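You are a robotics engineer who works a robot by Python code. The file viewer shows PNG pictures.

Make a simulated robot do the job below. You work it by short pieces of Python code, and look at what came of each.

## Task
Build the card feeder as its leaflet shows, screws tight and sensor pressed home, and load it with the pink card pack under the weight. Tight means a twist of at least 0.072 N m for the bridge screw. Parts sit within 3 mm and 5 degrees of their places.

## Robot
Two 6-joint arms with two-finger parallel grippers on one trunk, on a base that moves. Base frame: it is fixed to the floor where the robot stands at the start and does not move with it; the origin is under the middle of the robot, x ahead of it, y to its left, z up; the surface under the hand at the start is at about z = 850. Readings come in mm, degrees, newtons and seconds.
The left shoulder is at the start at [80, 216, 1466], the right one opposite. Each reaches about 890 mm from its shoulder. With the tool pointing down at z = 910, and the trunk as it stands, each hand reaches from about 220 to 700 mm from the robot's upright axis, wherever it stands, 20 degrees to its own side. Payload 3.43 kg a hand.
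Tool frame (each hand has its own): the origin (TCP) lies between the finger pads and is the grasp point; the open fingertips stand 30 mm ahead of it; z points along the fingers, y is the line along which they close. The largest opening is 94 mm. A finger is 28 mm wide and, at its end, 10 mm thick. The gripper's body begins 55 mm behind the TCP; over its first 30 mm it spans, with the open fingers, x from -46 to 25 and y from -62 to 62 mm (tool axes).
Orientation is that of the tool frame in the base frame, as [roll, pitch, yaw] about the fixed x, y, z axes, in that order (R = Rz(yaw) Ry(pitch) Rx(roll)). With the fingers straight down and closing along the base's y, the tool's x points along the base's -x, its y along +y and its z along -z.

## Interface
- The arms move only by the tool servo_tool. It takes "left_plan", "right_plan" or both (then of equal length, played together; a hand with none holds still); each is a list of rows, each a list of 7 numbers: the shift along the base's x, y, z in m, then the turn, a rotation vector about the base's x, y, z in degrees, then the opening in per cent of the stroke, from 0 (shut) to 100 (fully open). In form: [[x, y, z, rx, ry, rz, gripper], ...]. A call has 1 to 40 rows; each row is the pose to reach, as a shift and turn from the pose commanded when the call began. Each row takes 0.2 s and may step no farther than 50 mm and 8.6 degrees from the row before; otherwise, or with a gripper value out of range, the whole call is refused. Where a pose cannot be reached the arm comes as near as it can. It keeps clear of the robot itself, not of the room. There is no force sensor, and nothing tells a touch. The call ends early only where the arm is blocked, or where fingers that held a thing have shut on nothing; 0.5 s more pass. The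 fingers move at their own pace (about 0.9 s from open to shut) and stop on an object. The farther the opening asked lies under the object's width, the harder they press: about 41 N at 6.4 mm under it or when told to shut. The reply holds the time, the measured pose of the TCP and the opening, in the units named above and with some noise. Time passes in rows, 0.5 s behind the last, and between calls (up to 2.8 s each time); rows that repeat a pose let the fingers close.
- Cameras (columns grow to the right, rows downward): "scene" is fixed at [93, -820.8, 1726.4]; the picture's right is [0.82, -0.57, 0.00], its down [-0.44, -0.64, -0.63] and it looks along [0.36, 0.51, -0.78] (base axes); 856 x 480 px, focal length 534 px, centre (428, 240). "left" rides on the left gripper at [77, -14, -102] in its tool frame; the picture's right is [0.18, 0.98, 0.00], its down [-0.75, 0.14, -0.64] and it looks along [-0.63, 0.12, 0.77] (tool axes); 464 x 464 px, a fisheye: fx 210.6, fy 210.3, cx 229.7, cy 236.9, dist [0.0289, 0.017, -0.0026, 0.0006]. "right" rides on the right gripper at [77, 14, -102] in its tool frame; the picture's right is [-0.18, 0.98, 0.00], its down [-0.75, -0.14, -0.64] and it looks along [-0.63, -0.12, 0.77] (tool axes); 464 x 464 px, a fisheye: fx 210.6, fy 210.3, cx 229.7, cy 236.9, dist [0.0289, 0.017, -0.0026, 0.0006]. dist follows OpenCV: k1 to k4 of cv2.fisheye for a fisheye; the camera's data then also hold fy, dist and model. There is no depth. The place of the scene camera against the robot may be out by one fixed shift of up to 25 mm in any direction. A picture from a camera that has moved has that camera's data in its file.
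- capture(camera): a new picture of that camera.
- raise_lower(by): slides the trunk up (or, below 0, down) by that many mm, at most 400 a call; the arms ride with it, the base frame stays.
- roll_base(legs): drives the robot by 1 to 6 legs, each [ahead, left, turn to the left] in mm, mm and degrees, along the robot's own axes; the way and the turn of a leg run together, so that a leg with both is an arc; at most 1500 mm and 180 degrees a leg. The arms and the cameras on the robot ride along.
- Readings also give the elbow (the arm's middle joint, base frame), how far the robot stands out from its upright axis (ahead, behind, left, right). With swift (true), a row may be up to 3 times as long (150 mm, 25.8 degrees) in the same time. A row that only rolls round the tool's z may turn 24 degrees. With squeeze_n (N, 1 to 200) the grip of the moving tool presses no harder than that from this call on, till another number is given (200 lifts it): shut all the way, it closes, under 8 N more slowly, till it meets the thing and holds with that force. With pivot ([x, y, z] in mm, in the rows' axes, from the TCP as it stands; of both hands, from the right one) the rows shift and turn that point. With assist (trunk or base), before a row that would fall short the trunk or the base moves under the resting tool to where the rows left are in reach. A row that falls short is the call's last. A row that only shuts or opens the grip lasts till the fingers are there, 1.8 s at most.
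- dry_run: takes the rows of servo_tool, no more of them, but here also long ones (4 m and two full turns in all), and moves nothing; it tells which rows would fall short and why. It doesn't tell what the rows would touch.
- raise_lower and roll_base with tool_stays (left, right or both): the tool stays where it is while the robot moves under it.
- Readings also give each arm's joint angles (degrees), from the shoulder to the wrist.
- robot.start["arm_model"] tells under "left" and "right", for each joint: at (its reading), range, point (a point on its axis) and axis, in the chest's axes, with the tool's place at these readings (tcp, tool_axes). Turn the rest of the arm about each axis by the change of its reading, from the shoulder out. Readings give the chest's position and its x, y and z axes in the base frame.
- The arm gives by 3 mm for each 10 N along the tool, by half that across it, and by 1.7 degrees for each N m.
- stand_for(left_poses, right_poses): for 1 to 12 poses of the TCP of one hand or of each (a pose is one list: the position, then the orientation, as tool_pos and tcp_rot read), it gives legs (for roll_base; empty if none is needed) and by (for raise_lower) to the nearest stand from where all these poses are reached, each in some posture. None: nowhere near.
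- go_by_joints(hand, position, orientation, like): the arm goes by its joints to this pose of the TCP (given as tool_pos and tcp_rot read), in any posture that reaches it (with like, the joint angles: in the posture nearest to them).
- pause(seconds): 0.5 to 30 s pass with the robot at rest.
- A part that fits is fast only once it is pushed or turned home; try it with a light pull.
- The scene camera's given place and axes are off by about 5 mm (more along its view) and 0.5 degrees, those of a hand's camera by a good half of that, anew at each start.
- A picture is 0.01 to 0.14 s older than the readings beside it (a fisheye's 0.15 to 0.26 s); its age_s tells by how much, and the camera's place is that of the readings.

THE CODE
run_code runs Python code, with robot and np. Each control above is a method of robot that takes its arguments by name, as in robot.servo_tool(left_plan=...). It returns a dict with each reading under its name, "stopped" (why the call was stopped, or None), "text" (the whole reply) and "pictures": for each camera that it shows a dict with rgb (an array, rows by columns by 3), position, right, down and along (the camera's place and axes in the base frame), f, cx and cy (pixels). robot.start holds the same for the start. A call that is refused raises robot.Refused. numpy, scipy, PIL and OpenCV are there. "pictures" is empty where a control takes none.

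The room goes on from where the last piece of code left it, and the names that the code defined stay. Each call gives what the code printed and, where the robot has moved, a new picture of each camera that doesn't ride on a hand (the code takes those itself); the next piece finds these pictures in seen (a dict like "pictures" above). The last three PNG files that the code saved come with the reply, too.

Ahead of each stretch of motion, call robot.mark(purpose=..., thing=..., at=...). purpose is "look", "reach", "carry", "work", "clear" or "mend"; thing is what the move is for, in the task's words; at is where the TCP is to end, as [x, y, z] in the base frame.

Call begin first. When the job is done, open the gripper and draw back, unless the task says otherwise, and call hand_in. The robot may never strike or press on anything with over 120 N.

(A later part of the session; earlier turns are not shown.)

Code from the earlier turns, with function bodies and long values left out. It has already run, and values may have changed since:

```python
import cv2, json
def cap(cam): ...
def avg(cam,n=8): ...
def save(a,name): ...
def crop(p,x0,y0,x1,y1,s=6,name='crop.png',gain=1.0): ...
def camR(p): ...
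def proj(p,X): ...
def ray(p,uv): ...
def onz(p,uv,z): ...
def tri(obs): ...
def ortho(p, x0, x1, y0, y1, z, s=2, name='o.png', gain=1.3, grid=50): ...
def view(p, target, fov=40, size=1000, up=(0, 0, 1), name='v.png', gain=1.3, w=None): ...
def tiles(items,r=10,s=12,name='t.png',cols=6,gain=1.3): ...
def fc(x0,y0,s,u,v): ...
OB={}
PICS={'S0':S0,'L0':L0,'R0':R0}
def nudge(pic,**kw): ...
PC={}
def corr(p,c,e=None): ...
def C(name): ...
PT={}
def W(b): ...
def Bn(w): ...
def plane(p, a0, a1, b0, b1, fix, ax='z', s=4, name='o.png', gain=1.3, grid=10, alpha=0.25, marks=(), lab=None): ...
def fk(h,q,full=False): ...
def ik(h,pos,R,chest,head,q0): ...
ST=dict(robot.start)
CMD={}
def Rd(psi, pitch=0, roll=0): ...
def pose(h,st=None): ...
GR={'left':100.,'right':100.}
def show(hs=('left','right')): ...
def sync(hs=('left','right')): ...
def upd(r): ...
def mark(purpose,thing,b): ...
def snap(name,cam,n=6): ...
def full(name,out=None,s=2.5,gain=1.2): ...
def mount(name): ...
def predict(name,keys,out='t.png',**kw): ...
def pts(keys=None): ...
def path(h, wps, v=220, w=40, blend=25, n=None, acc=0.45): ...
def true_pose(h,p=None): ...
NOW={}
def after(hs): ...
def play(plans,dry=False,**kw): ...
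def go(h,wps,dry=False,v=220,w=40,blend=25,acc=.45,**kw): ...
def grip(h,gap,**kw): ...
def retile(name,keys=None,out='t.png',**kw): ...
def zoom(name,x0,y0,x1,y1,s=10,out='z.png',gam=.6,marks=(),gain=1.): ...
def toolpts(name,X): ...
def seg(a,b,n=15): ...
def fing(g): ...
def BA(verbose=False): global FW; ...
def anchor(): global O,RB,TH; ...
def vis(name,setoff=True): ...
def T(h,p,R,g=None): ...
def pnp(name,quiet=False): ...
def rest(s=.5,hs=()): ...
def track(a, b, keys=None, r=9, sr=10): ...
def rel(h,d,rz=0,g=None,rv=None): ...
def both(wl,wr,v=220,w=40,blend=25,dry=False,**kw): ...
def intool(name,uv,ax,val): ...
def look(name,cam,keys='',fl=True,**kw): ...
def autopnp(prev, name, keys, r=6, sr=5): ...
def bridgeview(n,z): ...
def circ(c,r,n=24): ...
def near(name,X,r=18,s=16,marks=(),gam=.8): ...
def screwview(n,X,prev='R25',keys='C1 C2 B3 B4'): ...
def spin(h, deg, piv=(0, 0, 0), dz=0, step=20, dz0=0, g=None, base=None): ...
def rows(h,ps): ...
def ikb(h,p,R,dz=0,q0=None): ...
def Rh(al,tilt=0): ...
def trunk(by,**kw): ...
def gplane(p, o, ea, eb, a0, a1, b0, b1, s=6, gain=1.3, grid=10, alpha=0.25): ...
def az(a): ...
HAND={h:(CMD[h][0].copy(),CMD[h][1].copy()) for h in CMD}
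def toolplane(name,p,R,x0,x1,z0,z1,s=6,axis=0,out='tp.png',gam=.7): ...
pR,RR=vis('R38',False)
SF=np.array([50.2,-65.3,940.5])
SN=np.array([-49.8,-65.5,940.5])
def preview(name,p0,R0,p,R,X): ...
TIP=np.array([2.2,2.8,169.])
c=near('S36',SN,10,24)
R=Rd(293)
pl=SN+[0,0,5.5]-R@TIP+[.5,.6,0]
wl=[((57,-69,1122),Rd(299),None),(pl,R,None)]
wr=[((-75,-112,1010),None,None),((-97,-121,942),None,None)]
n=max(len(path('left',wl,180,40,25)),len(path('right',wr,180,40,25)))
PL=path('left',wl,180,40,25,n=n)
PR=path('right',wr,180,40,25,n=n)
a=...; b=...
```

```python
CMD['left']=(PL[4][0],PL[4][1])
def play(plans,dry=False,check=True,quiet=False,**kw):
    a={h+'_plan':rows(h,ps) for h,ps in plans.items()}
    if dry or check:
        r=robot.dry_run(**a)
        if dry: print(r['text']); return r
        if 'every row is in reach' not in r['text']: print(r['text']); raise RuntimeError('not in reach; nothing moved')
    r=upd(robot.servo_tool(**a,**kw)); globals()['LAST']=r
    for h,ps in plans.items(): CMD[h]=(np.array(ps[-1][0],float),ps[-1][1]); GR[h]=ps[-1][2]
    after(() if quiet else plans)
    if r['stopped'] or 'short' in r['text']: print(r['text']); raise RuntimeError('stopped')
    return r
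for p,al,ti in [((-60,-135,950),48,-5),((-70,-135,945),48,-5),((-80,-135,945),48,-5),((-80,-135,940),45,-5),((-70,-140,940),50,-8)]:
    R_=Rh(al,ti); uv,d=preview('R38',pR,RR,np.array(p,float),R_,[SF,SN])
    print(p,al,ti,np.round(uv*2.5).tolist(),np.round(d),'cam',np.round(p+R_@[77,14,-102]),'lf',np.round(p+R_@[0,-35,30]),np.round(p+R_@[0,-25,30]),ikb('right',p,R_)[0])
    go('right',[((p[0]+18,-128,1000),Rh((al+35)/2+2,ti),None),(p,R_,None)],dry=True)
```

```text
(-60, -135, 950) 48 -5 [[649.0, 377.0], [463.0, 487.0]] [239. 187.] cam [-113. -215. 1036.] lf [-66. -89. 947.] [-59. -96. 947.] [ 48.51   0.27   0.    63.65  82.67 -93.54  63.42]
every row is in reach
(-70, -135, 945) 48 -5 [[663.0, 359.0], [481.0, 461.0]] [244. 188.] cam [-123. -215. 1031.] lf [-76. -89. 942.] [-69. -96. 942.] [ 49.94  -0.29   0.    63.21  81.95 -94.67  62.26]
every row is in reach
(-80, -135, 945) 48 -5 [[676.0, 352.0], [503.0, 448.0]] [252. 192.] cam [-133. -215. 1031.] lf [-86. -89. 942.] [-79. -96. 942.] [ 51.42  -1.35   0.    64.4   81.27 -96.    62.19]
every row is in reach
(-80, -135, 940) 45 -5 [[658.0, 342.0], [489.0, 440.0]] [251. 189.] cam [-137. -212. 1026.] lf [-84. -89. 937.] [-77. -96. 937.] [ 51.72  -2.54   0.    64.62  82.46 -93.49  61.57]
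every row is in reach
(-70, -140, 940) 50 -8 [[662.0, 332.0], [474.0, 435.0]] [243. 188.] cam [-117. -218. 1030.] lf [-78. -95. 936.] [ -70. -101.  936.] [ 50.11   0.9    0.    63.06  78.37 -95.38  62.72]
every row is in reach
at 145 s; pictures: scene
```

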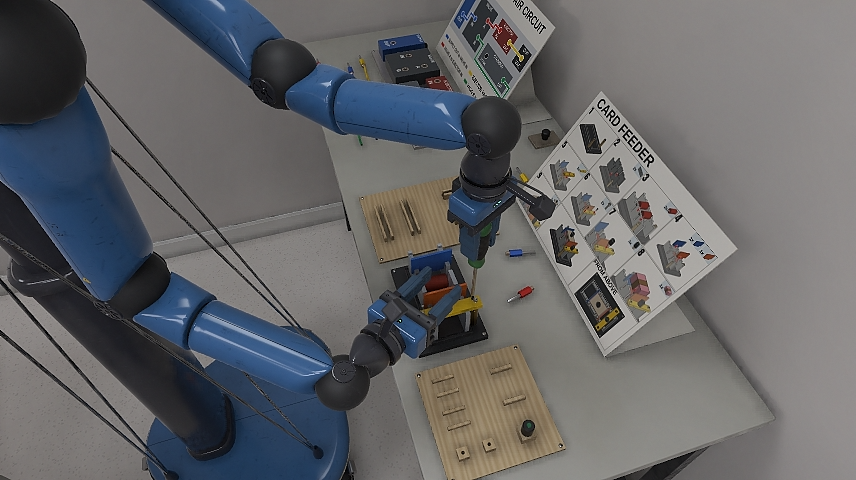

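```python
mark('carry','screwdriver to the near bridge screw',pl)
both([(pl,R,None)],[((-62,-128,1000),Rh(43.5,-5),None),((-82,-135,940),Rh(48,-5),None)],v=160)
rest(.5,['left','right'])
look('L40','left'); look('R40','right'); snap('S40','scene')
save(np.hstack([near('L40',SN,14,20),near('R40',SN,14,20),near('S40',SN,14,20)]),'z.png')
```

```text
left cmd [ -47.58  -61.78 1115.  ] is [ -48.6   -61.2  1116.68] err [-1.01  0.58  1.68] [-0.17  0.02  0.02] read [ -46.57  -62.5  1115.76] gap 30.7 q [ -50.9   38.1    0.    73.5    0.1 -111.4  164. ]
right cmd [ -82. -135.  940.] is [ -83.03 -133.61  938.72] err [-1.03  1.39 -1.28] [ 0.17 -0.07 -0.14] read [ -83.55 -134.13  939.76] gap 49.8 q [ 51.8  -1.4   0.   63.6  81.2 -96.1  61.4]
t 147.3 stopped None chest [30.7, -60.3, 1502.7]
left cmd [ -47.58  -61.78 1115.  ] is [ -48.49  -61.39 1116.66] err [-0.91  0.39  1.66] [-0.16  0.01  0.02] read [ -46.41  -62.67 1115.66] gap 30.7 q [ -50.9   38.1    0.    73.5    0.1 -111.4  164. ]
right cmd [ -82. -135.  940.] is [ -82.93 -133.7   938.7 ] err [-0.93  1.3  -1.3 ] [ 0.16 -0.05 -0.16] read [ -83.49 -134.32  939.76] gap 49.8 q [ 51.7  -1.5   0.   63.7  81.2 -96.1  61.4]
t 147.8 stopped None chest [30.6, -60.6, 1502.6]
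at 148 s; pictures: scene, L40.png, R40.png, z.png
```

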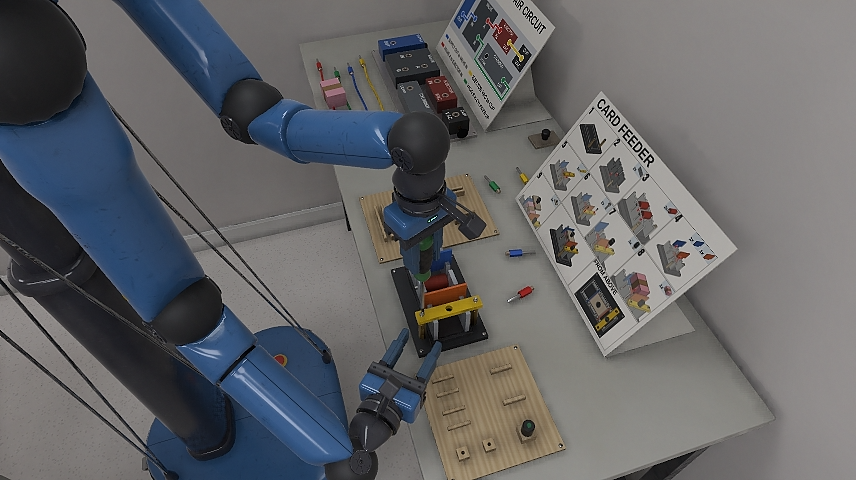

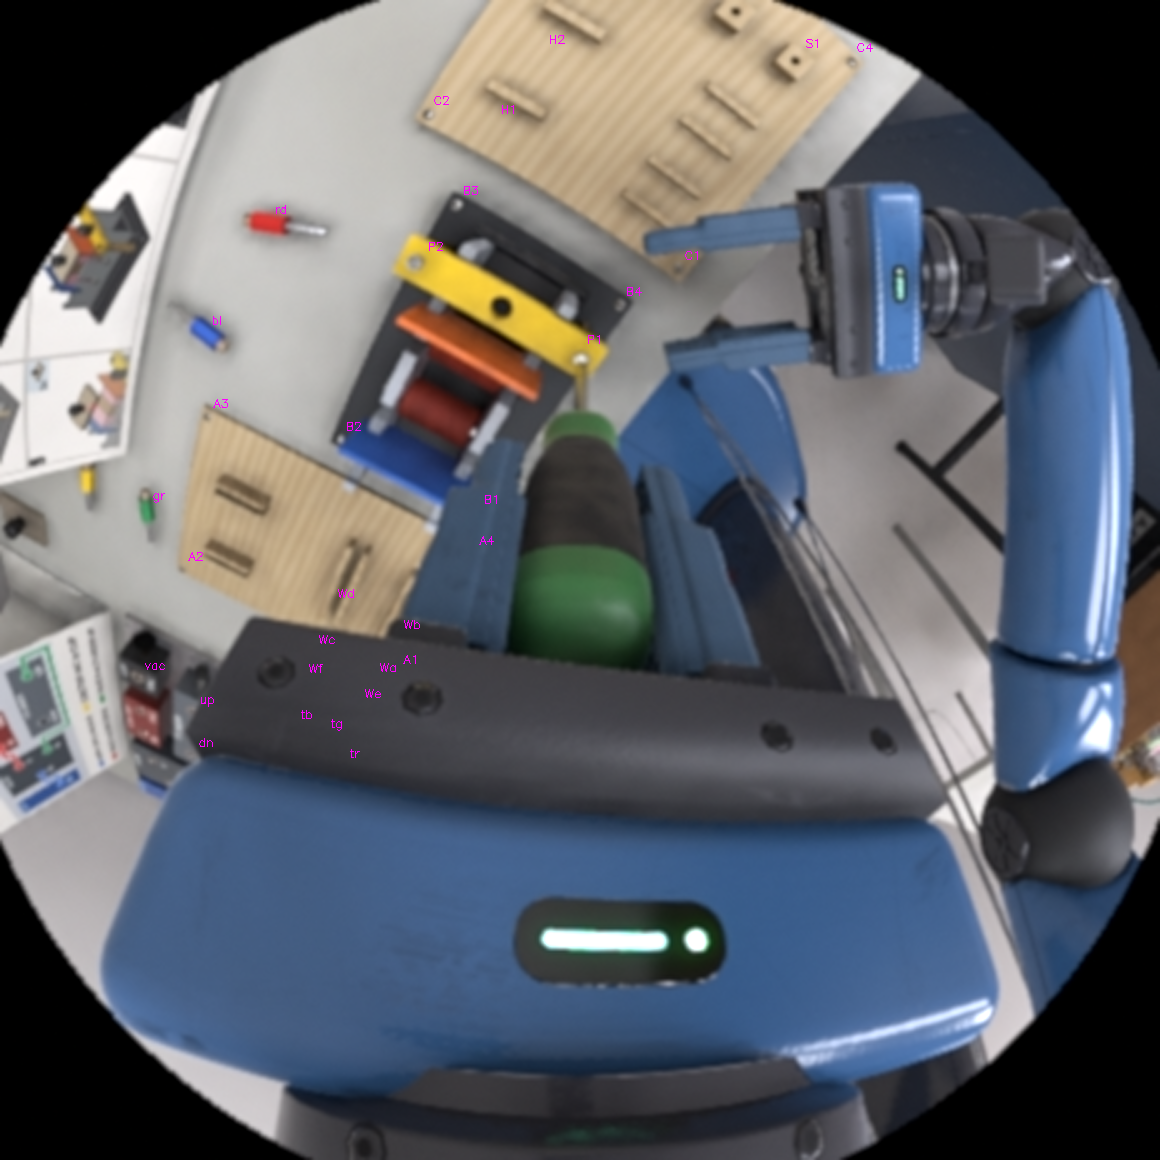

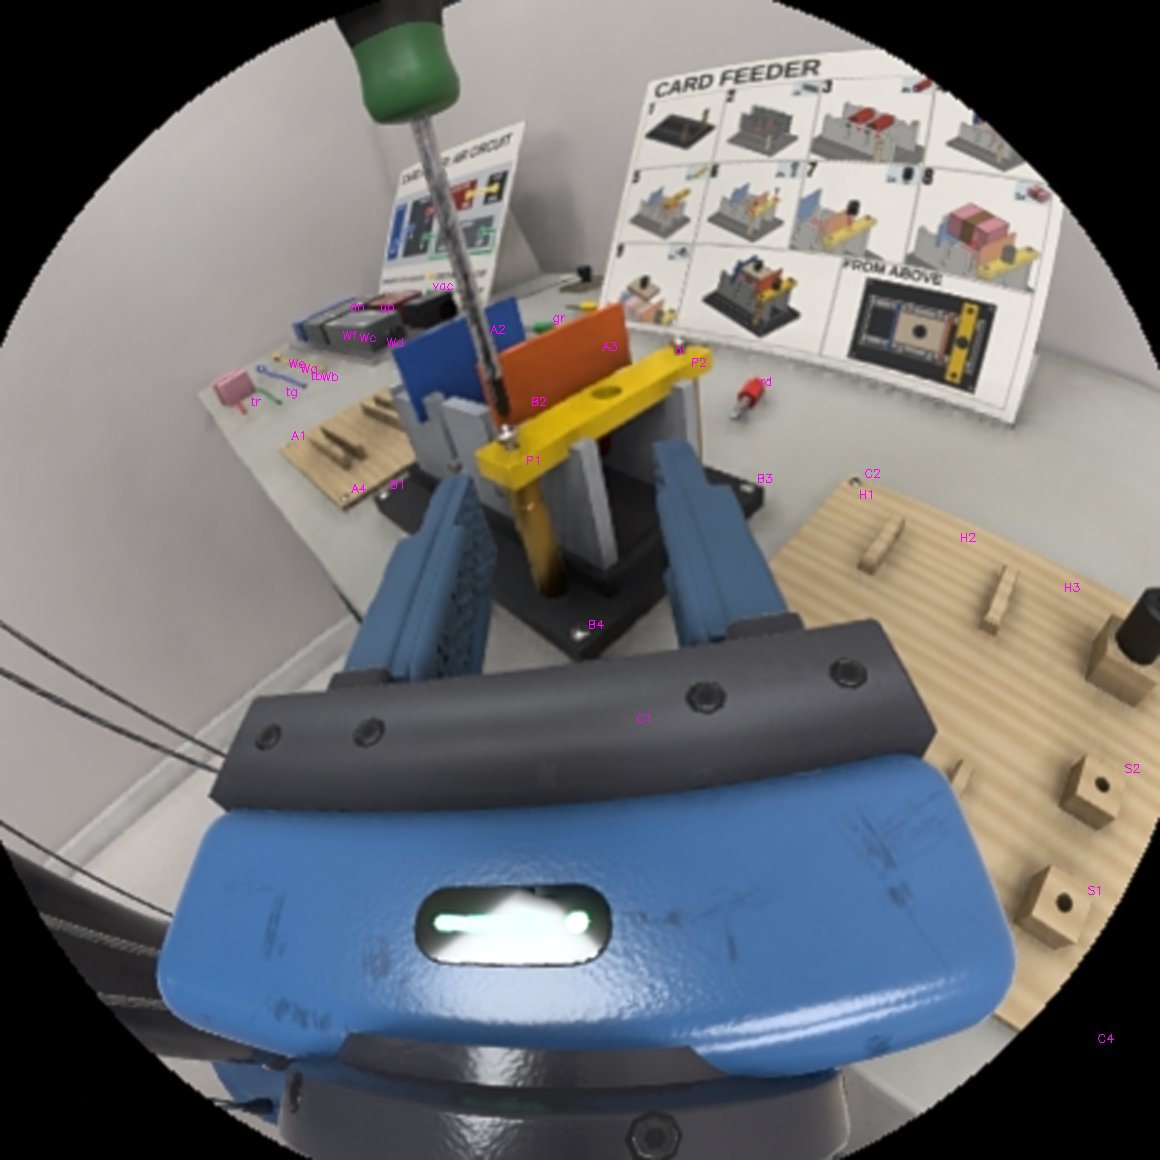

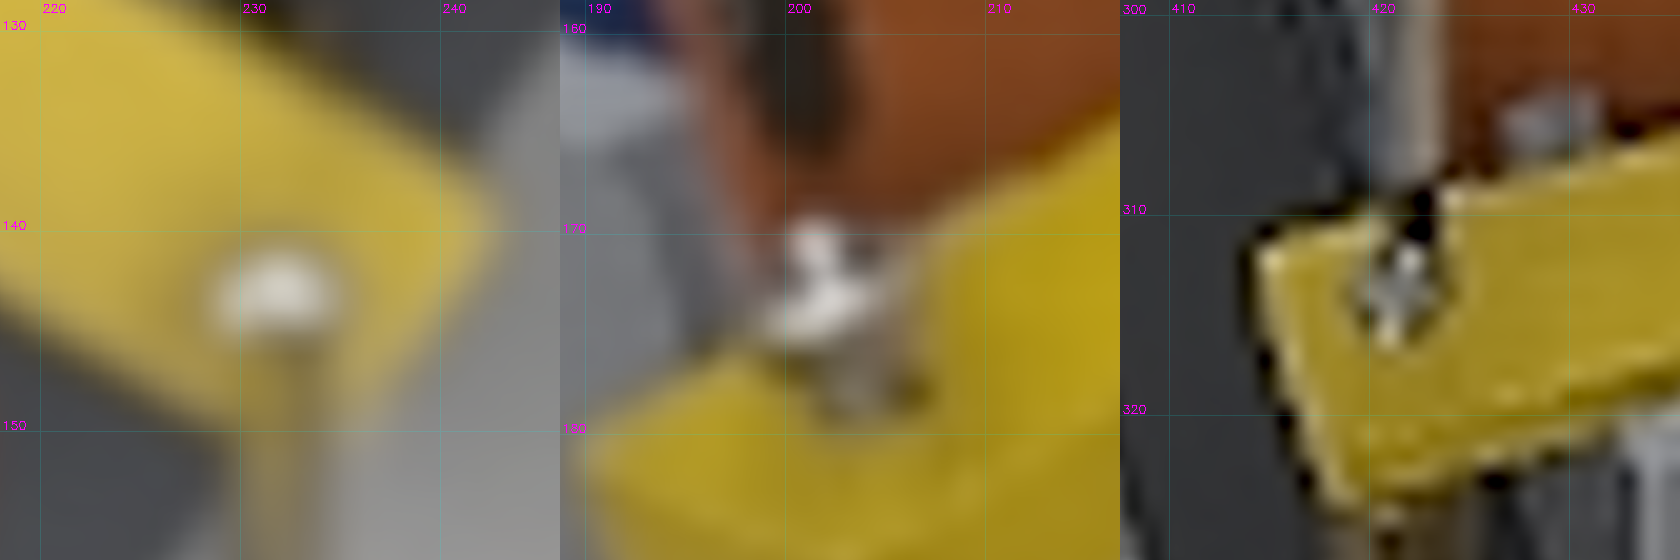

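```python
autopnp('L38','L40','A3 B3 C2 C1')
OB['L40'].update({k:tuple(proj(C('L40'),PT[k])) for k in 'B2 B4 C4 S1'.split()})
tiles([(k,C('L40'),OB['L40'][k]) for k in OB['L40']],name='t1.png')
predict('R40','A4 B1 B4 B3 C2 S1 S2'.split(),'t2.png')
zoom('R40',180,140,230,195,20,'z.png',gam=.7)
```

```text
A3(0.2,-0.3) B3(-1.0,-0.4) C2(0.1,0.1)
at 148 s; pictures: t1.png, t2.png, z.png
```

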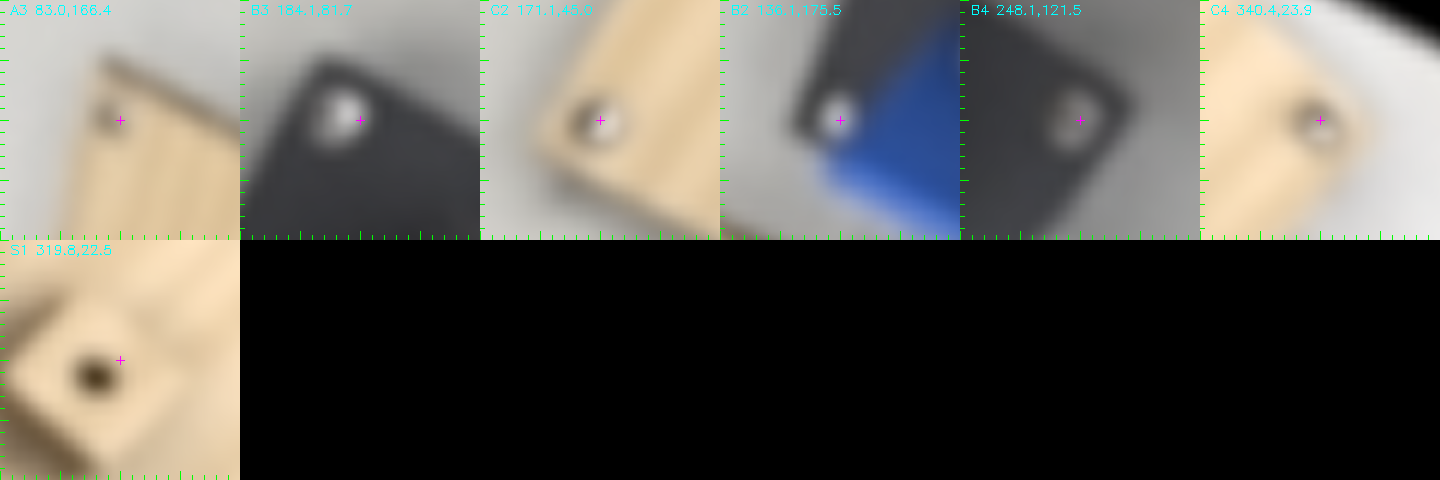

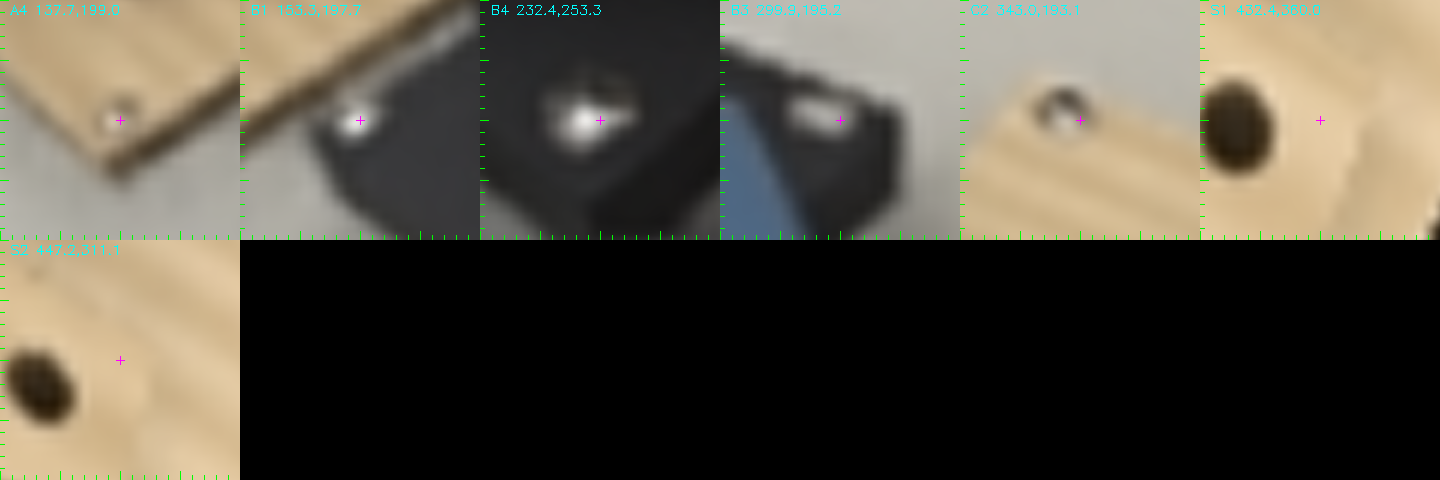

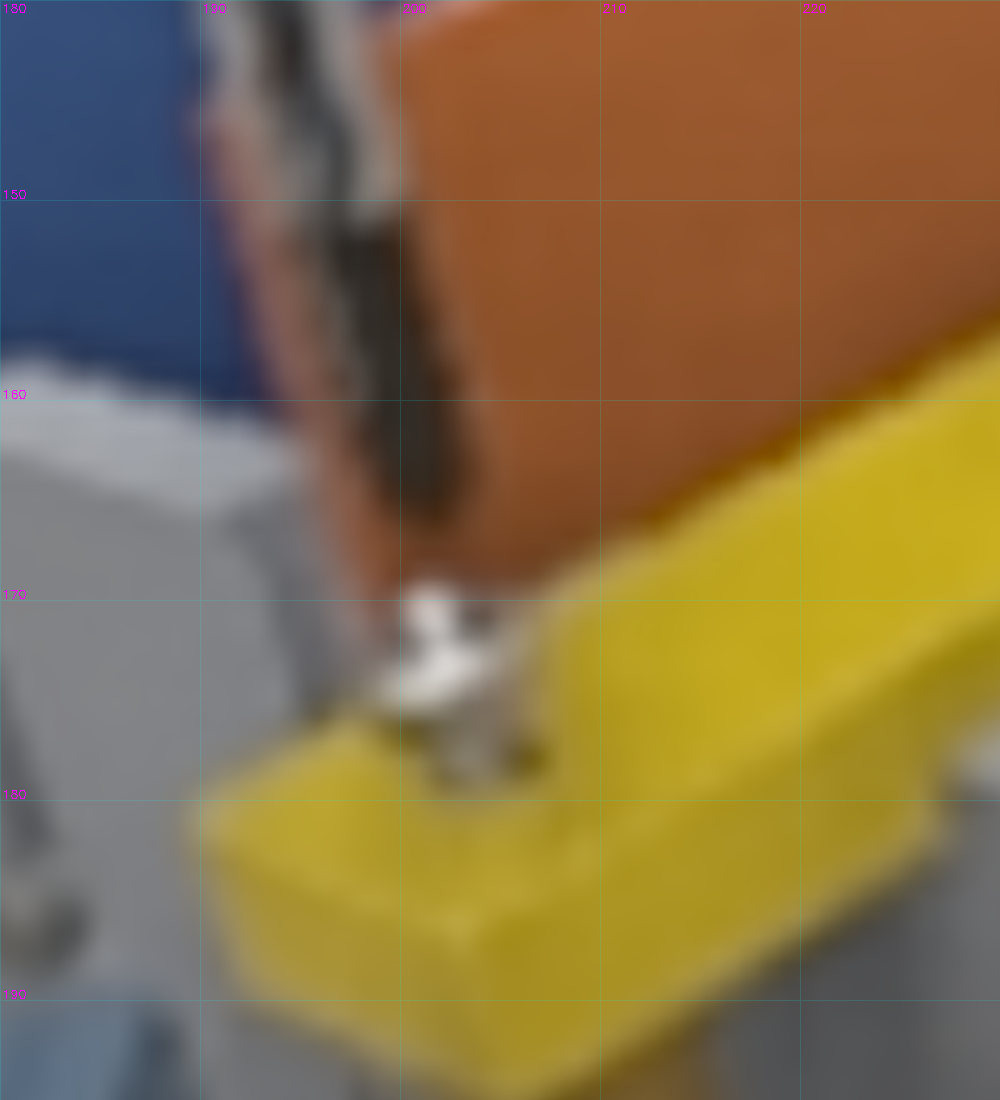

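```python
nudge('L40',S1=None,B3=(-1.5,0),A3=(-.4,-.1),C2=(-.2,.2),B4=(-.3,0),B2=(-.3,0),C4=(0,.4)); pnp('L40'); pL,RL=vis('L40',False)
nudge('R40',S1=None,S2=None,A4=(0,-.2),B1=(-.4,-.3),B4=(-1,-.7),B3=(-1.4,-.6),C2=(-1.2,-.5)); pnp('R40'); pR,RR=vis('R40',False)
oL=(C('L40'),(232.4,143.7)); oR=(C('R40'),(201.7,166.5)); oS=(C('S40'),(422.3,311.4))
for ob in ([oL,oR],[oR,oS],[oL,oR,oS]):
    X,e=tri(ob); print('tip',Bn(X),RL.T@(Bn(X)-pL),np.round(e,1).tolist())
oL=(C('L40'),(231.9,143.8)); oR=(C('R40'),(202.7,172.3)); oS=(C('S40'),(421.4,313.8))
for ob in ([oL,oR],[oR,oS],[oL,oR,oS]):
    X,e=tri(ob); print('head',Bn(X),np.round(e,1).tolist())
m=circ(SN-[0,0,3],4)+[SN]+circ(SN-[0,0,6.7],2.3,12)
save(np.hstack([near('L40',SN,12,24,marks=m),near('R40',SN,12,24,marks=m),near('S40',SN,12,24,marks=m)]),'z.png')
save(np.hstack([toolplane('R40',pL,RL,-25,25,30,190,7,0,None),toolplane('R39',*true_pose('left',PICS['L39']),-25,25,30,190,7,0,None),toolplane('L40',pL,RL,-25,25,30,190,7,1,None)]),'tp.png')
```

```text
A3(0.3,-0.1) B3(0.1,-0.3) C2(0.0,-0.0) B2(-0.1,0.1) B4(-0.1,0.1) C4(-0.2,-0.3)
L40 seen tcp [ -47.58  -62.35 1116.04] psi 293.05 lean [ 0.11 -0.31] tip [ -47.52  -62.51 1086.04] | vs reading [ 0.91 -0.96 -0.62] [-0.15 -0.12  0.03]
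A4(-0.4,-0.1) B1(-0.1,0.0) B4(0.1,0.0) B3(0.4,0.2) C2(0.2,0.0)
R40 seen tcp [ -82.96 -135.04  938.7 ] psi 47.10 lean [38.35 42.29] tip [ -62.88 -112.9   936.14] | vs reading [-0.03 -1.34  0.  ] [-0.04  0.02 -0.05]
tip [-49.1  -66.98 946.  ] [  2.7    3.14 170.07] [[0.0, 0.1], [0.1, -0.0]]
tip [-48.22 -65.21 945.18] [  1.4    1.64 170.88] [[-0.1, 0.0], [0.0, 0.0]]
tip [-48.83 -66.57 946.18] [  2.42   2.74 169.88] [[-0.3, 0.2], [-0.0, -0.4], [-0.1, 0.4]]
head [-49.29 -65.43 939.83] [[-0.1, -0.2], [-0.3, 0.0]]
head [-50.17 -66.87 940.63] [[-0.4, 0.0], [0.2, 0.1]]
head [-49.65 -65.67 939.71] [[0.3, -0.2], [-0.4, 0.4], [0.3, -0.3]]
at 148 s; pictures: z.png, tp.png
```

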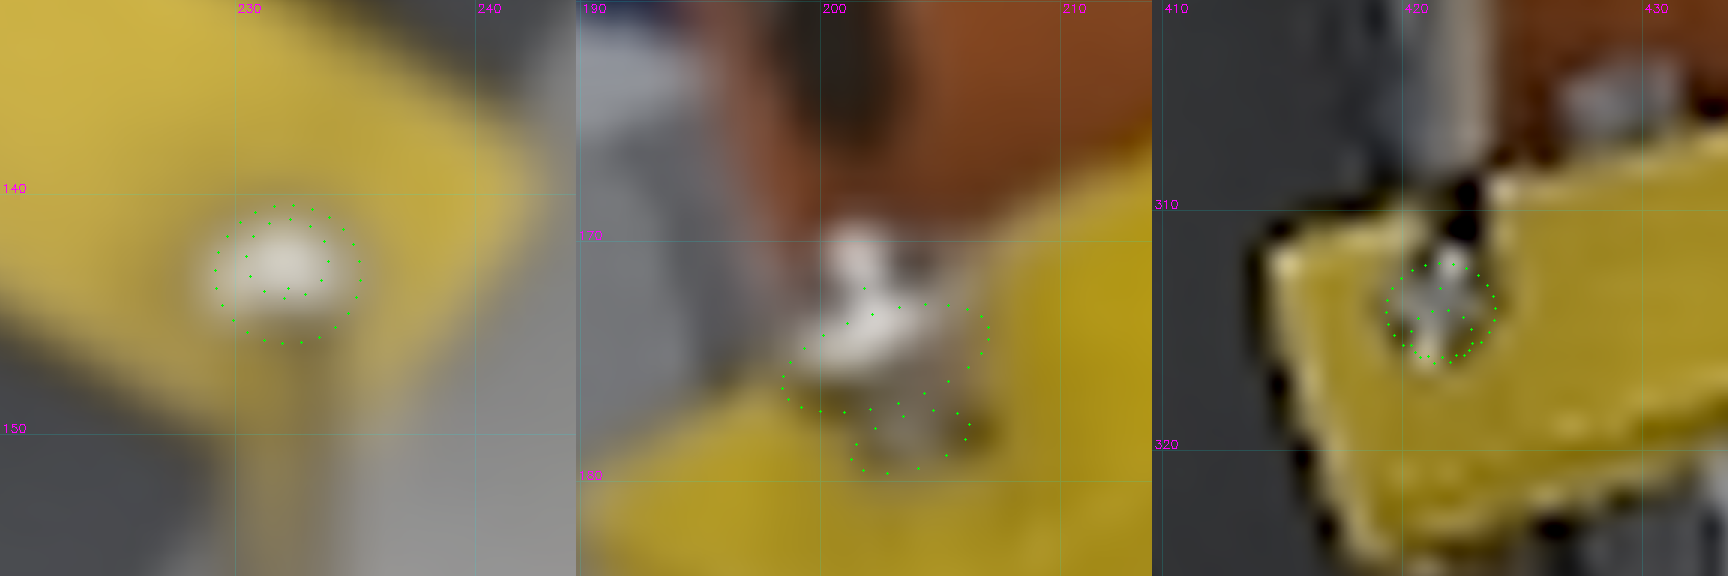

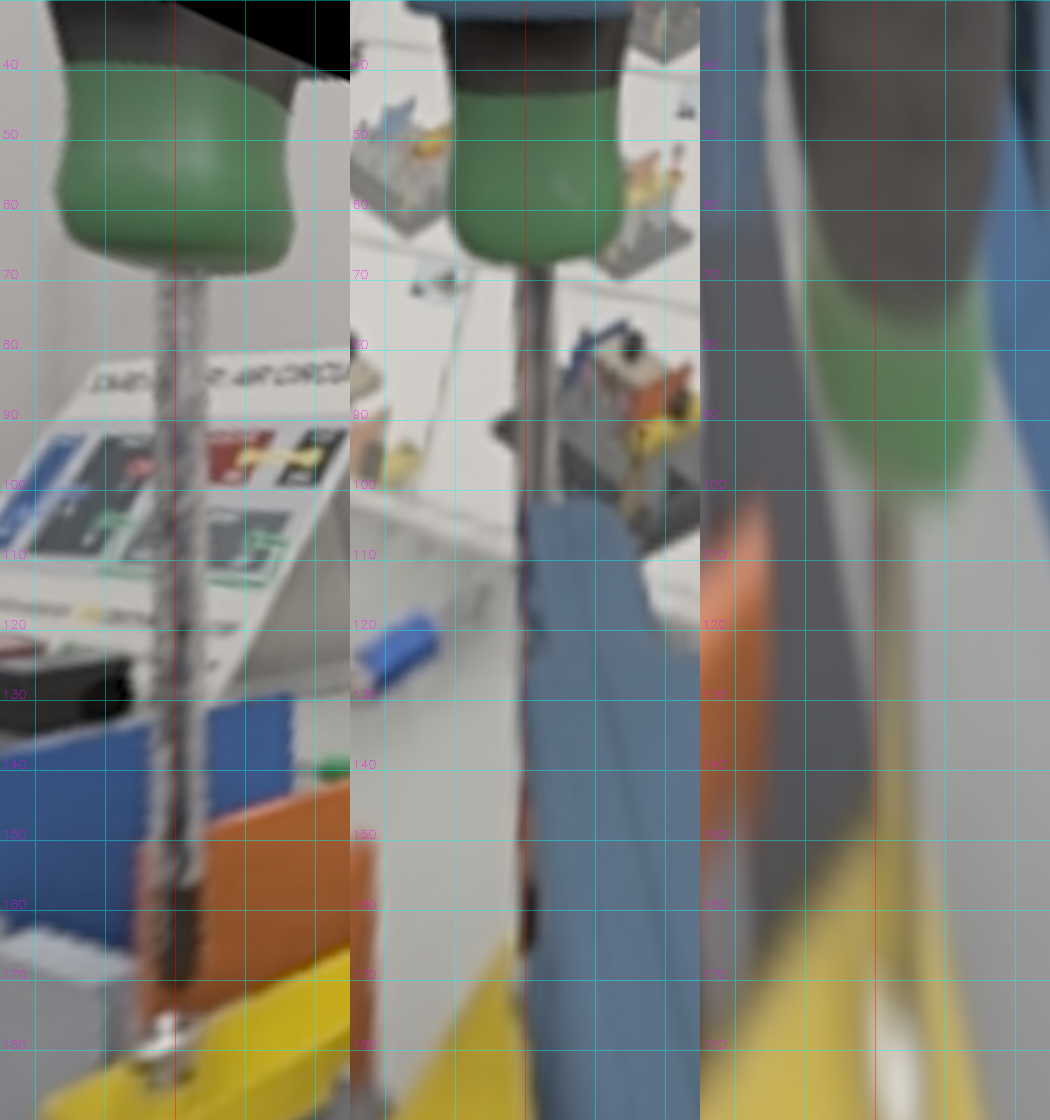

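```python
TIP=np.array([1.8,2.3,170.5])
mark('work','near bridge screw',CMD['left'][0]+[-.7,.9,-9])
go('left',[rel('left',(-.7,.9,-3)),rel('left',(-.7,.9,-9))],v=20,blend=1)
rest(.5,['left'])
def trio(n,S,r=14,s=20,out='z.png'):
    look('L%s'%n,'left',fl=False); look('R%s'%n,'right',fl=False); snap('S%s'%n,'scene')
    if np.allclose(CMD['right'][0],RFIX[0]):
        for k in ('position','right','down','along'): PICS['R%s'%n][k]=PICS[RFIX[1]][k]
        PC['R%s'%n]=PC[RFIX[1]]
    save(np.hstack([zoom('L%s'%n,232-r,144-r,232+r-1e-6,144+r-1e-6,s,None,gam=.8),near('R%s'%n,S,r,s),near('S%s'%n,S,r,s)]),out)
RFIX=(CMD['right'][0].copy(),'R40')
def side(name,S,r=14,z0=925,z1=965,s=16,gam=.8):
    c=C(name); d=np.array(S)-Bn(c['position']); d[2]=0; d/=np.linalg.norm(d); e=np.array([d[1],-d[0],0])
    Z,X=np.meshgrid(np.arange(z1,z0,-1/s),np.arange(-r,r,1/s),indexing='ij'); P=np.array([S[0],S[1],0])+X[...,None]*e; P[...,2]=Z
    uv=proj(c,W(P)).astype(np.float32); a=cv2.remap(c['rgb'].astype(np.float32),uv[...,0],uv[...,1],cv2.INTER_CUBIC)
    a=(255*(np.clip(a,0,255)/255)**gam).astype(np.uint8).copy()
    for z in range(int(z0),int(z1)):
        y=int((z1-z)*s); L=14 if z%5==0 else 6; cv2.line(a,(0,y),(L,y),(0,255,255),1); cv2.line(a,(a.shape[1]-L,y),(a.shape[1],y),(0,255,255),1)
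        if z%5==0: cv2.putText(a,str(z),(16,y+4),0,.4,(255,255,255),1); cv2.circle(a,(int(r*s),y),1,(0,255,0),-1)
    cv2.putText(a,name,(a.shape[1]-70,16),0,.5,(255,255,255),1)
    return a
trio(41,SN)
save(np.hstack([side('R40',SN),side('R41',SN)]),'sd.png')
```

```text
left cmd [ -48.28  -60.88 1106.  ] is [ -48.6   -61.   1109.87] err [-0.31 -0.12  3.87] [-0.2  -0.06  0.01] read [ -48.29  -61.37 1110.16] gap 30.4 q [ -50.9   37.7    0.    72.9    0.1 -110.4  164. ]
t 148.9 stopped None chest [29.5, -60.2, 1502.1]
left cmd [ -48.28  -60.88 1106.  ] is [ -48.36  -61.13 1109.88] err [-0.08 -0.25  3.88] [-0.16  0.03 -0.  ] read [ -48.04  -61.5  1110.16] gap 30.4 q [ -50.9   37.7    0.    72.8    0.1 -110.5  164. ]
t 149.4 stopped None chest [29.7, -60.4, 1502.0]
at 149 s; pictures: scene, z.png, sd.png
```

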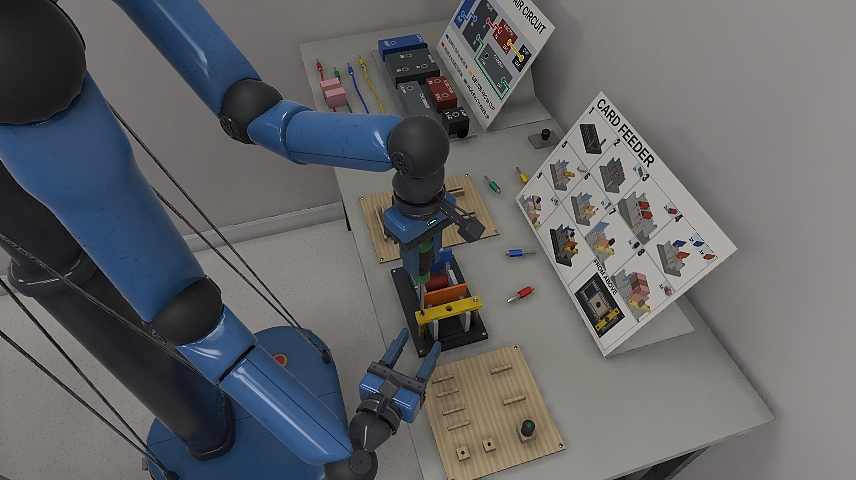

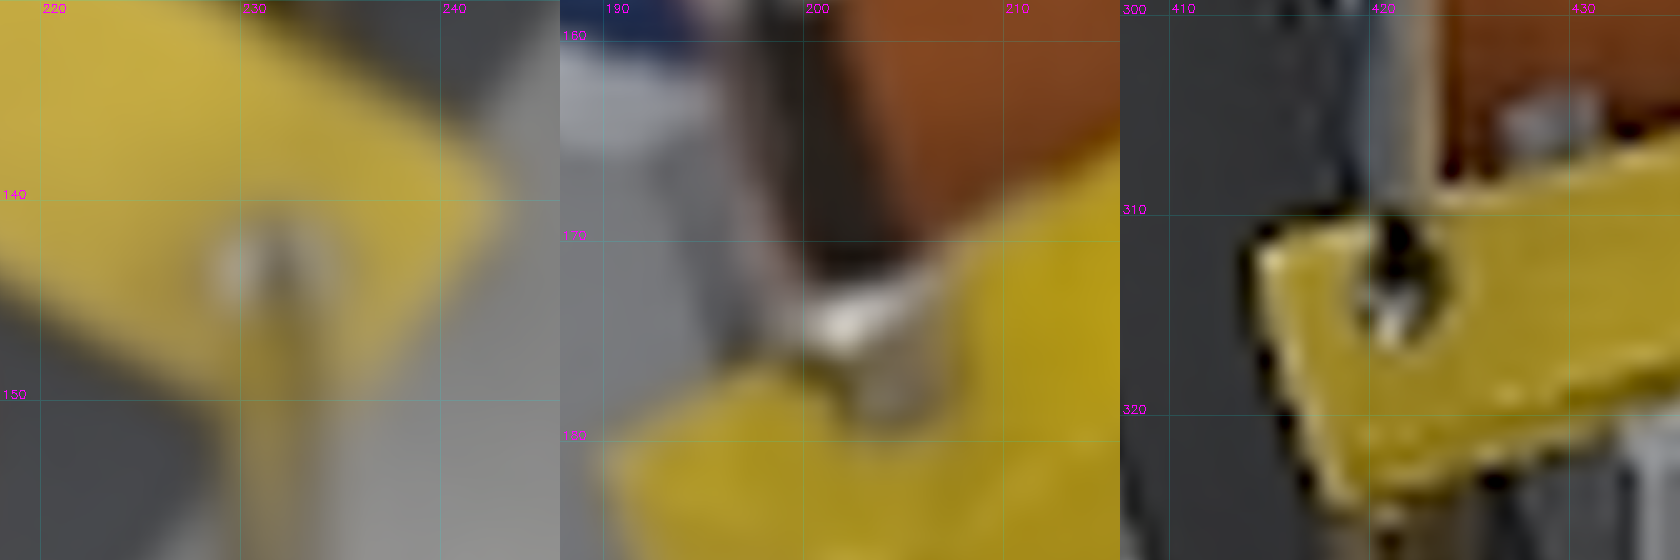

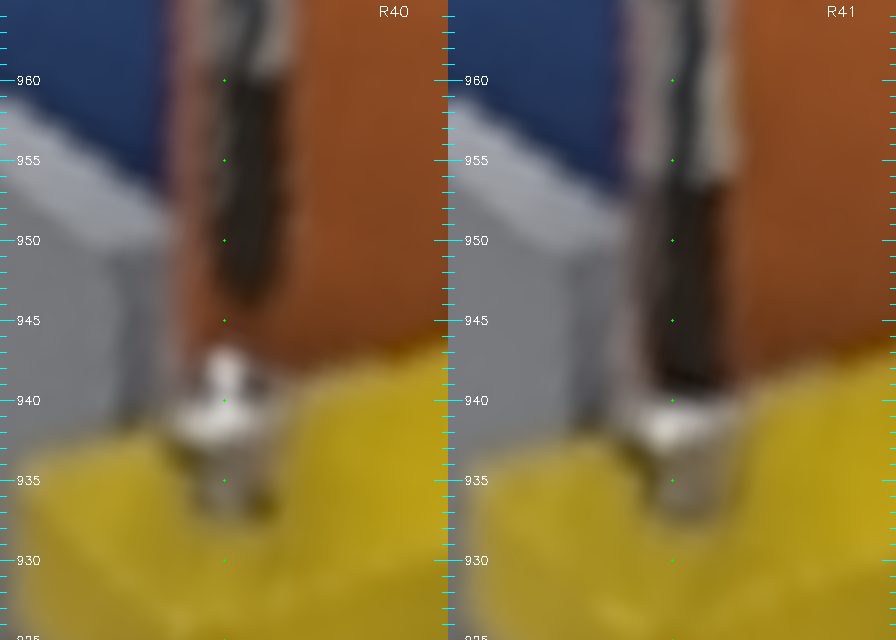

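```python
def reg(name,ref,boxes):
    # shift of still patches against the reference picture; moves the principal point to match
    out=[]; s=8
    for x0,y0,x1,y1 in boxes:
        f=lambda n,m:cv2.resize(PICS[n]['rgb'][y0-m:y1+m,x0-m:x1+m].astype(np.float32),None,fx=s,fy=s,interpolation=cv2.INTER_CUBIC)
        _,mx,_,l=cv2.minMaxLoc(cv2.matchTemplate(f(name,4),f(ref,0),cv2.TM_CCOEFF_NORMED)); out.append(np.array(l)/s-4)
    d=np.mean(out,0); PICS[name]['cx']=PICS[ref]['cx']+d[0]; PICS[name]['cy']=PICS[ref]['cy']+d[1]; return np.round(out,2)
BOXN=[(186,182,216,198),(214,150,250,182)]
print(reg('R41','R40',BOXN))
ps=spin('left',-325,TIP,dz=-.6,dz0=-1.0,step=21)
mark('work','near bridge screw',ps[-1][0])
try:
    play({'left':ps})
    rest(.5,['left']); trio(42,SN); print(reg('R42','R40',BOXN))
    save(np.hstack([side(k,SN) for k in ('R40','R41','R42')]),'sd.png')
except robot.Refused as e: print('refused',e)
```

```text
[[0.25 0.12]
 [0.38 0.12]]
left cmd [ -50.    -60.53 1104.4 ] is [ -51.58  -60.22 1106.99] err [-1.58  0.31  2.59] [-0.47  0.06 -0.08] read [ -49.93  -60.84 1107.96] gap 30.4 q [ -51.    37.3    0.    73.3    0.4 -110.4 -161.1]
t 153.3 stopped None chest [29.2, -60.5, 1502.0]
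left cmd [ -50.    -60.53 1104.4 ] is [ -51.48  -60.23 1106.94] err [-1.48  0.3   2.54] [-0.47  0.09 -0.11] read [ -49.83  -60.81 1107.96] gap 30.2 q [ -51.    37.3    0.    73.3    0.4 -110.4 -161.1]
t 153.8 stopped None chest [29.4, -60.5, 1502.0]
[[0.38 0.  ]
 [0.5  0.  ]]
at 154 s; pictures: scene, z.png, sd.png
```

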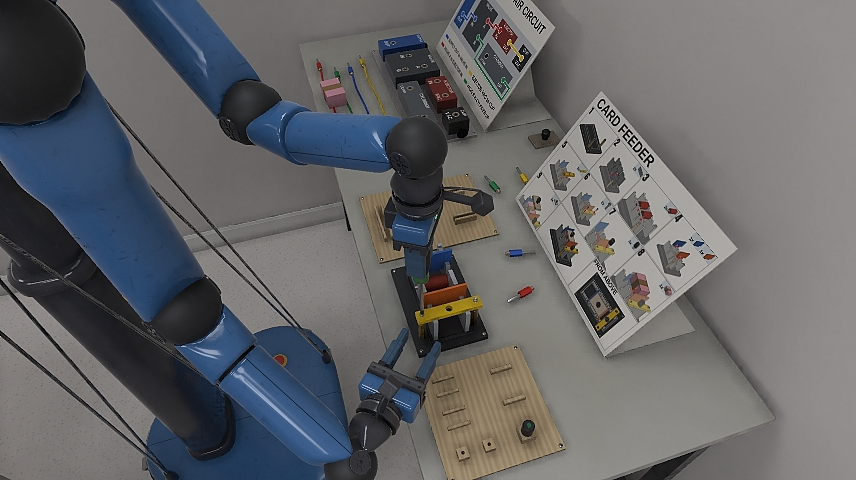

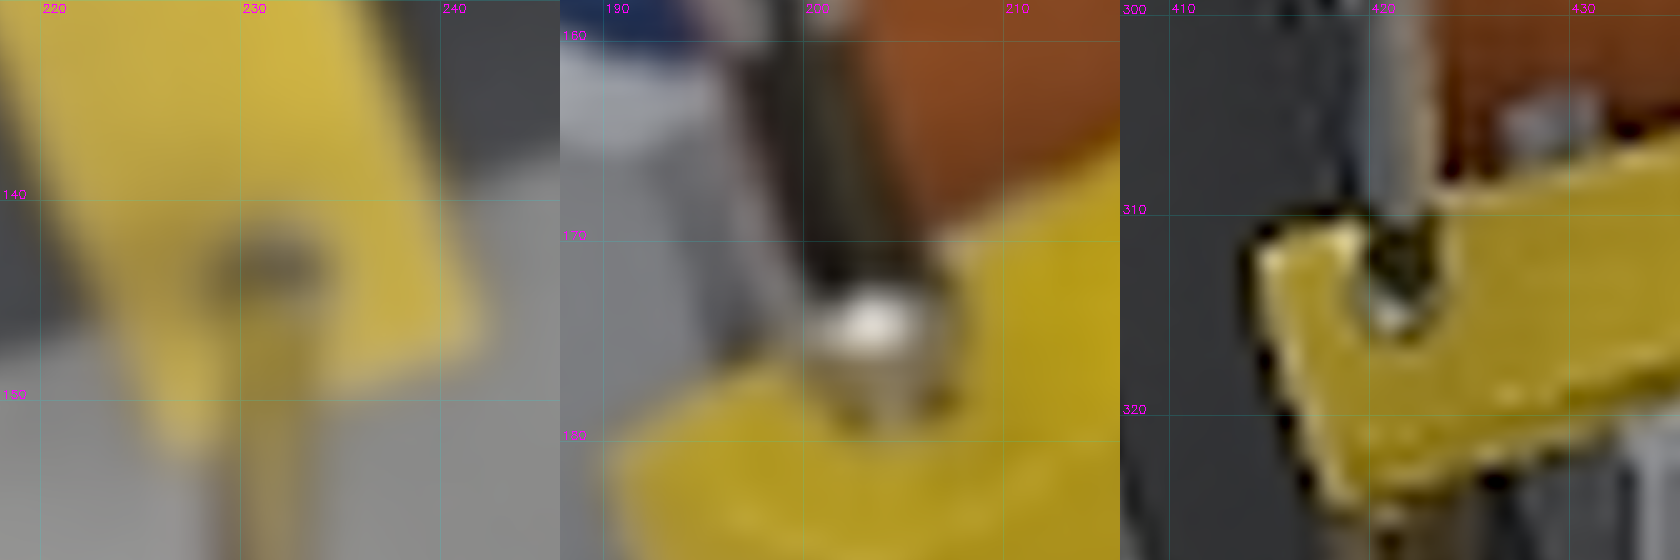

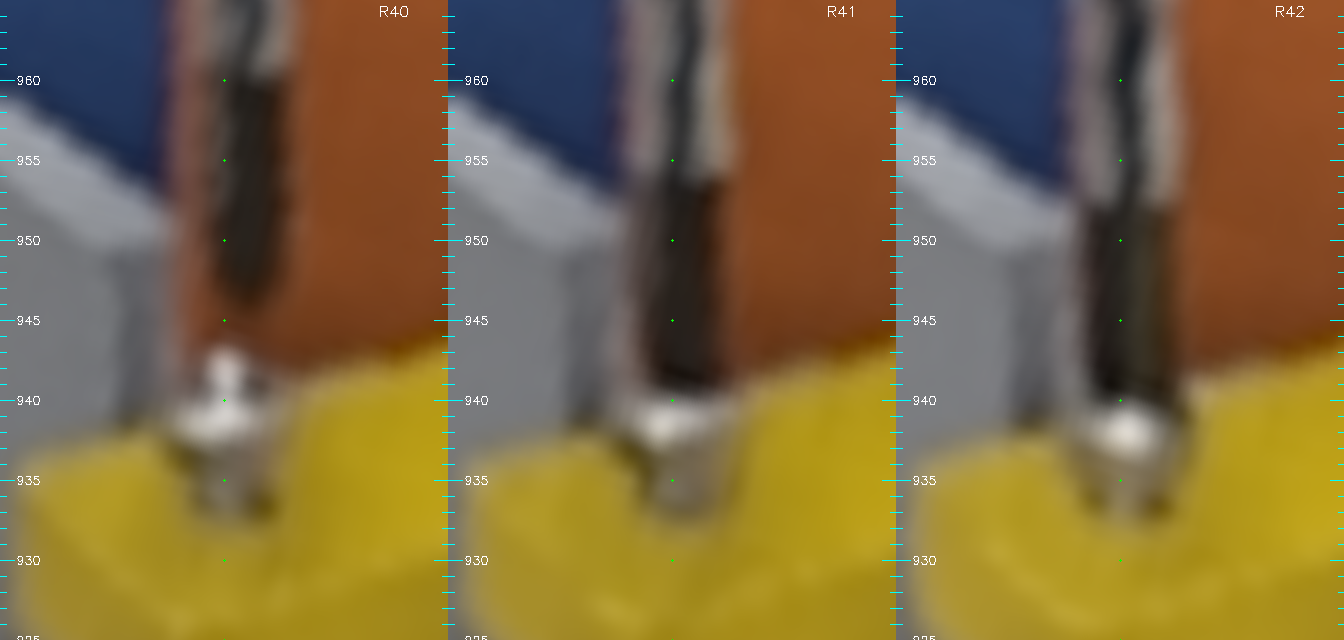

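```python
def cycle(deg=274,dz=-.55,lift=7.,fwd=None,d=(0,0,0),step=23):
    p0,R0=CMD['left']; g=GR['left']; ps=[(p0+[0,0,lift*.7],R0,g),(p0+[0,0,lift],R0,g)]
    ps+=spin('left',deg,TIP,step=step,base=ps[-1][:2]); p1,R1,_=ps[-1]; d=np.array(d,float)
    ps+=[(p1+d*[1,1,.5]+[0,0,-lift*.55],R1,g),(p1+d+[0,0,-lift],R1,g)]
    ps+=spin('left',-(fwd or deg),TIP,dz=dz,step=step,base=ps[-1][:2]); return ps
def stroke(n,S,thing,box,show=(),**kw):
    ps=cycle(**kw); mark('work',thing,ps[-1][0])
    try: play({'left':ps},quiet=True)
    except robot.Refused as e:
        print('refused',e); kw['step']=21; play({'left':cycle(**kw)},quiet=True)
    after(['left']); trio(n,S); reg('R%d'%n,RFIX[1],box)
    save(np.hstack([side('R%d'%k,S,r=12) for k in list(show)+[n]]),'sd.png')
stroke(43,SN,'near bridge screw',BOXN,(41,42))
```

```text
t 160.1 stopped None chest [29.9, -60.5, 1501.8]
left cmd [ -50.    -60.53 1103.85] is [ -51.95  -61.36 1106.22] err [-1.94 -0.83  2.37] [-0.29  0.24  0.06] read [ -50.29  -62.   1106.06] gap 30.2 q [ -51.    37.5    0.    72.7    0.4 -110.3 -160.9]
t 160.1 stopped None chest [29.9, -60.5, 1501.8]
at 160 s; pictures: scene, z.png, sd.png
```

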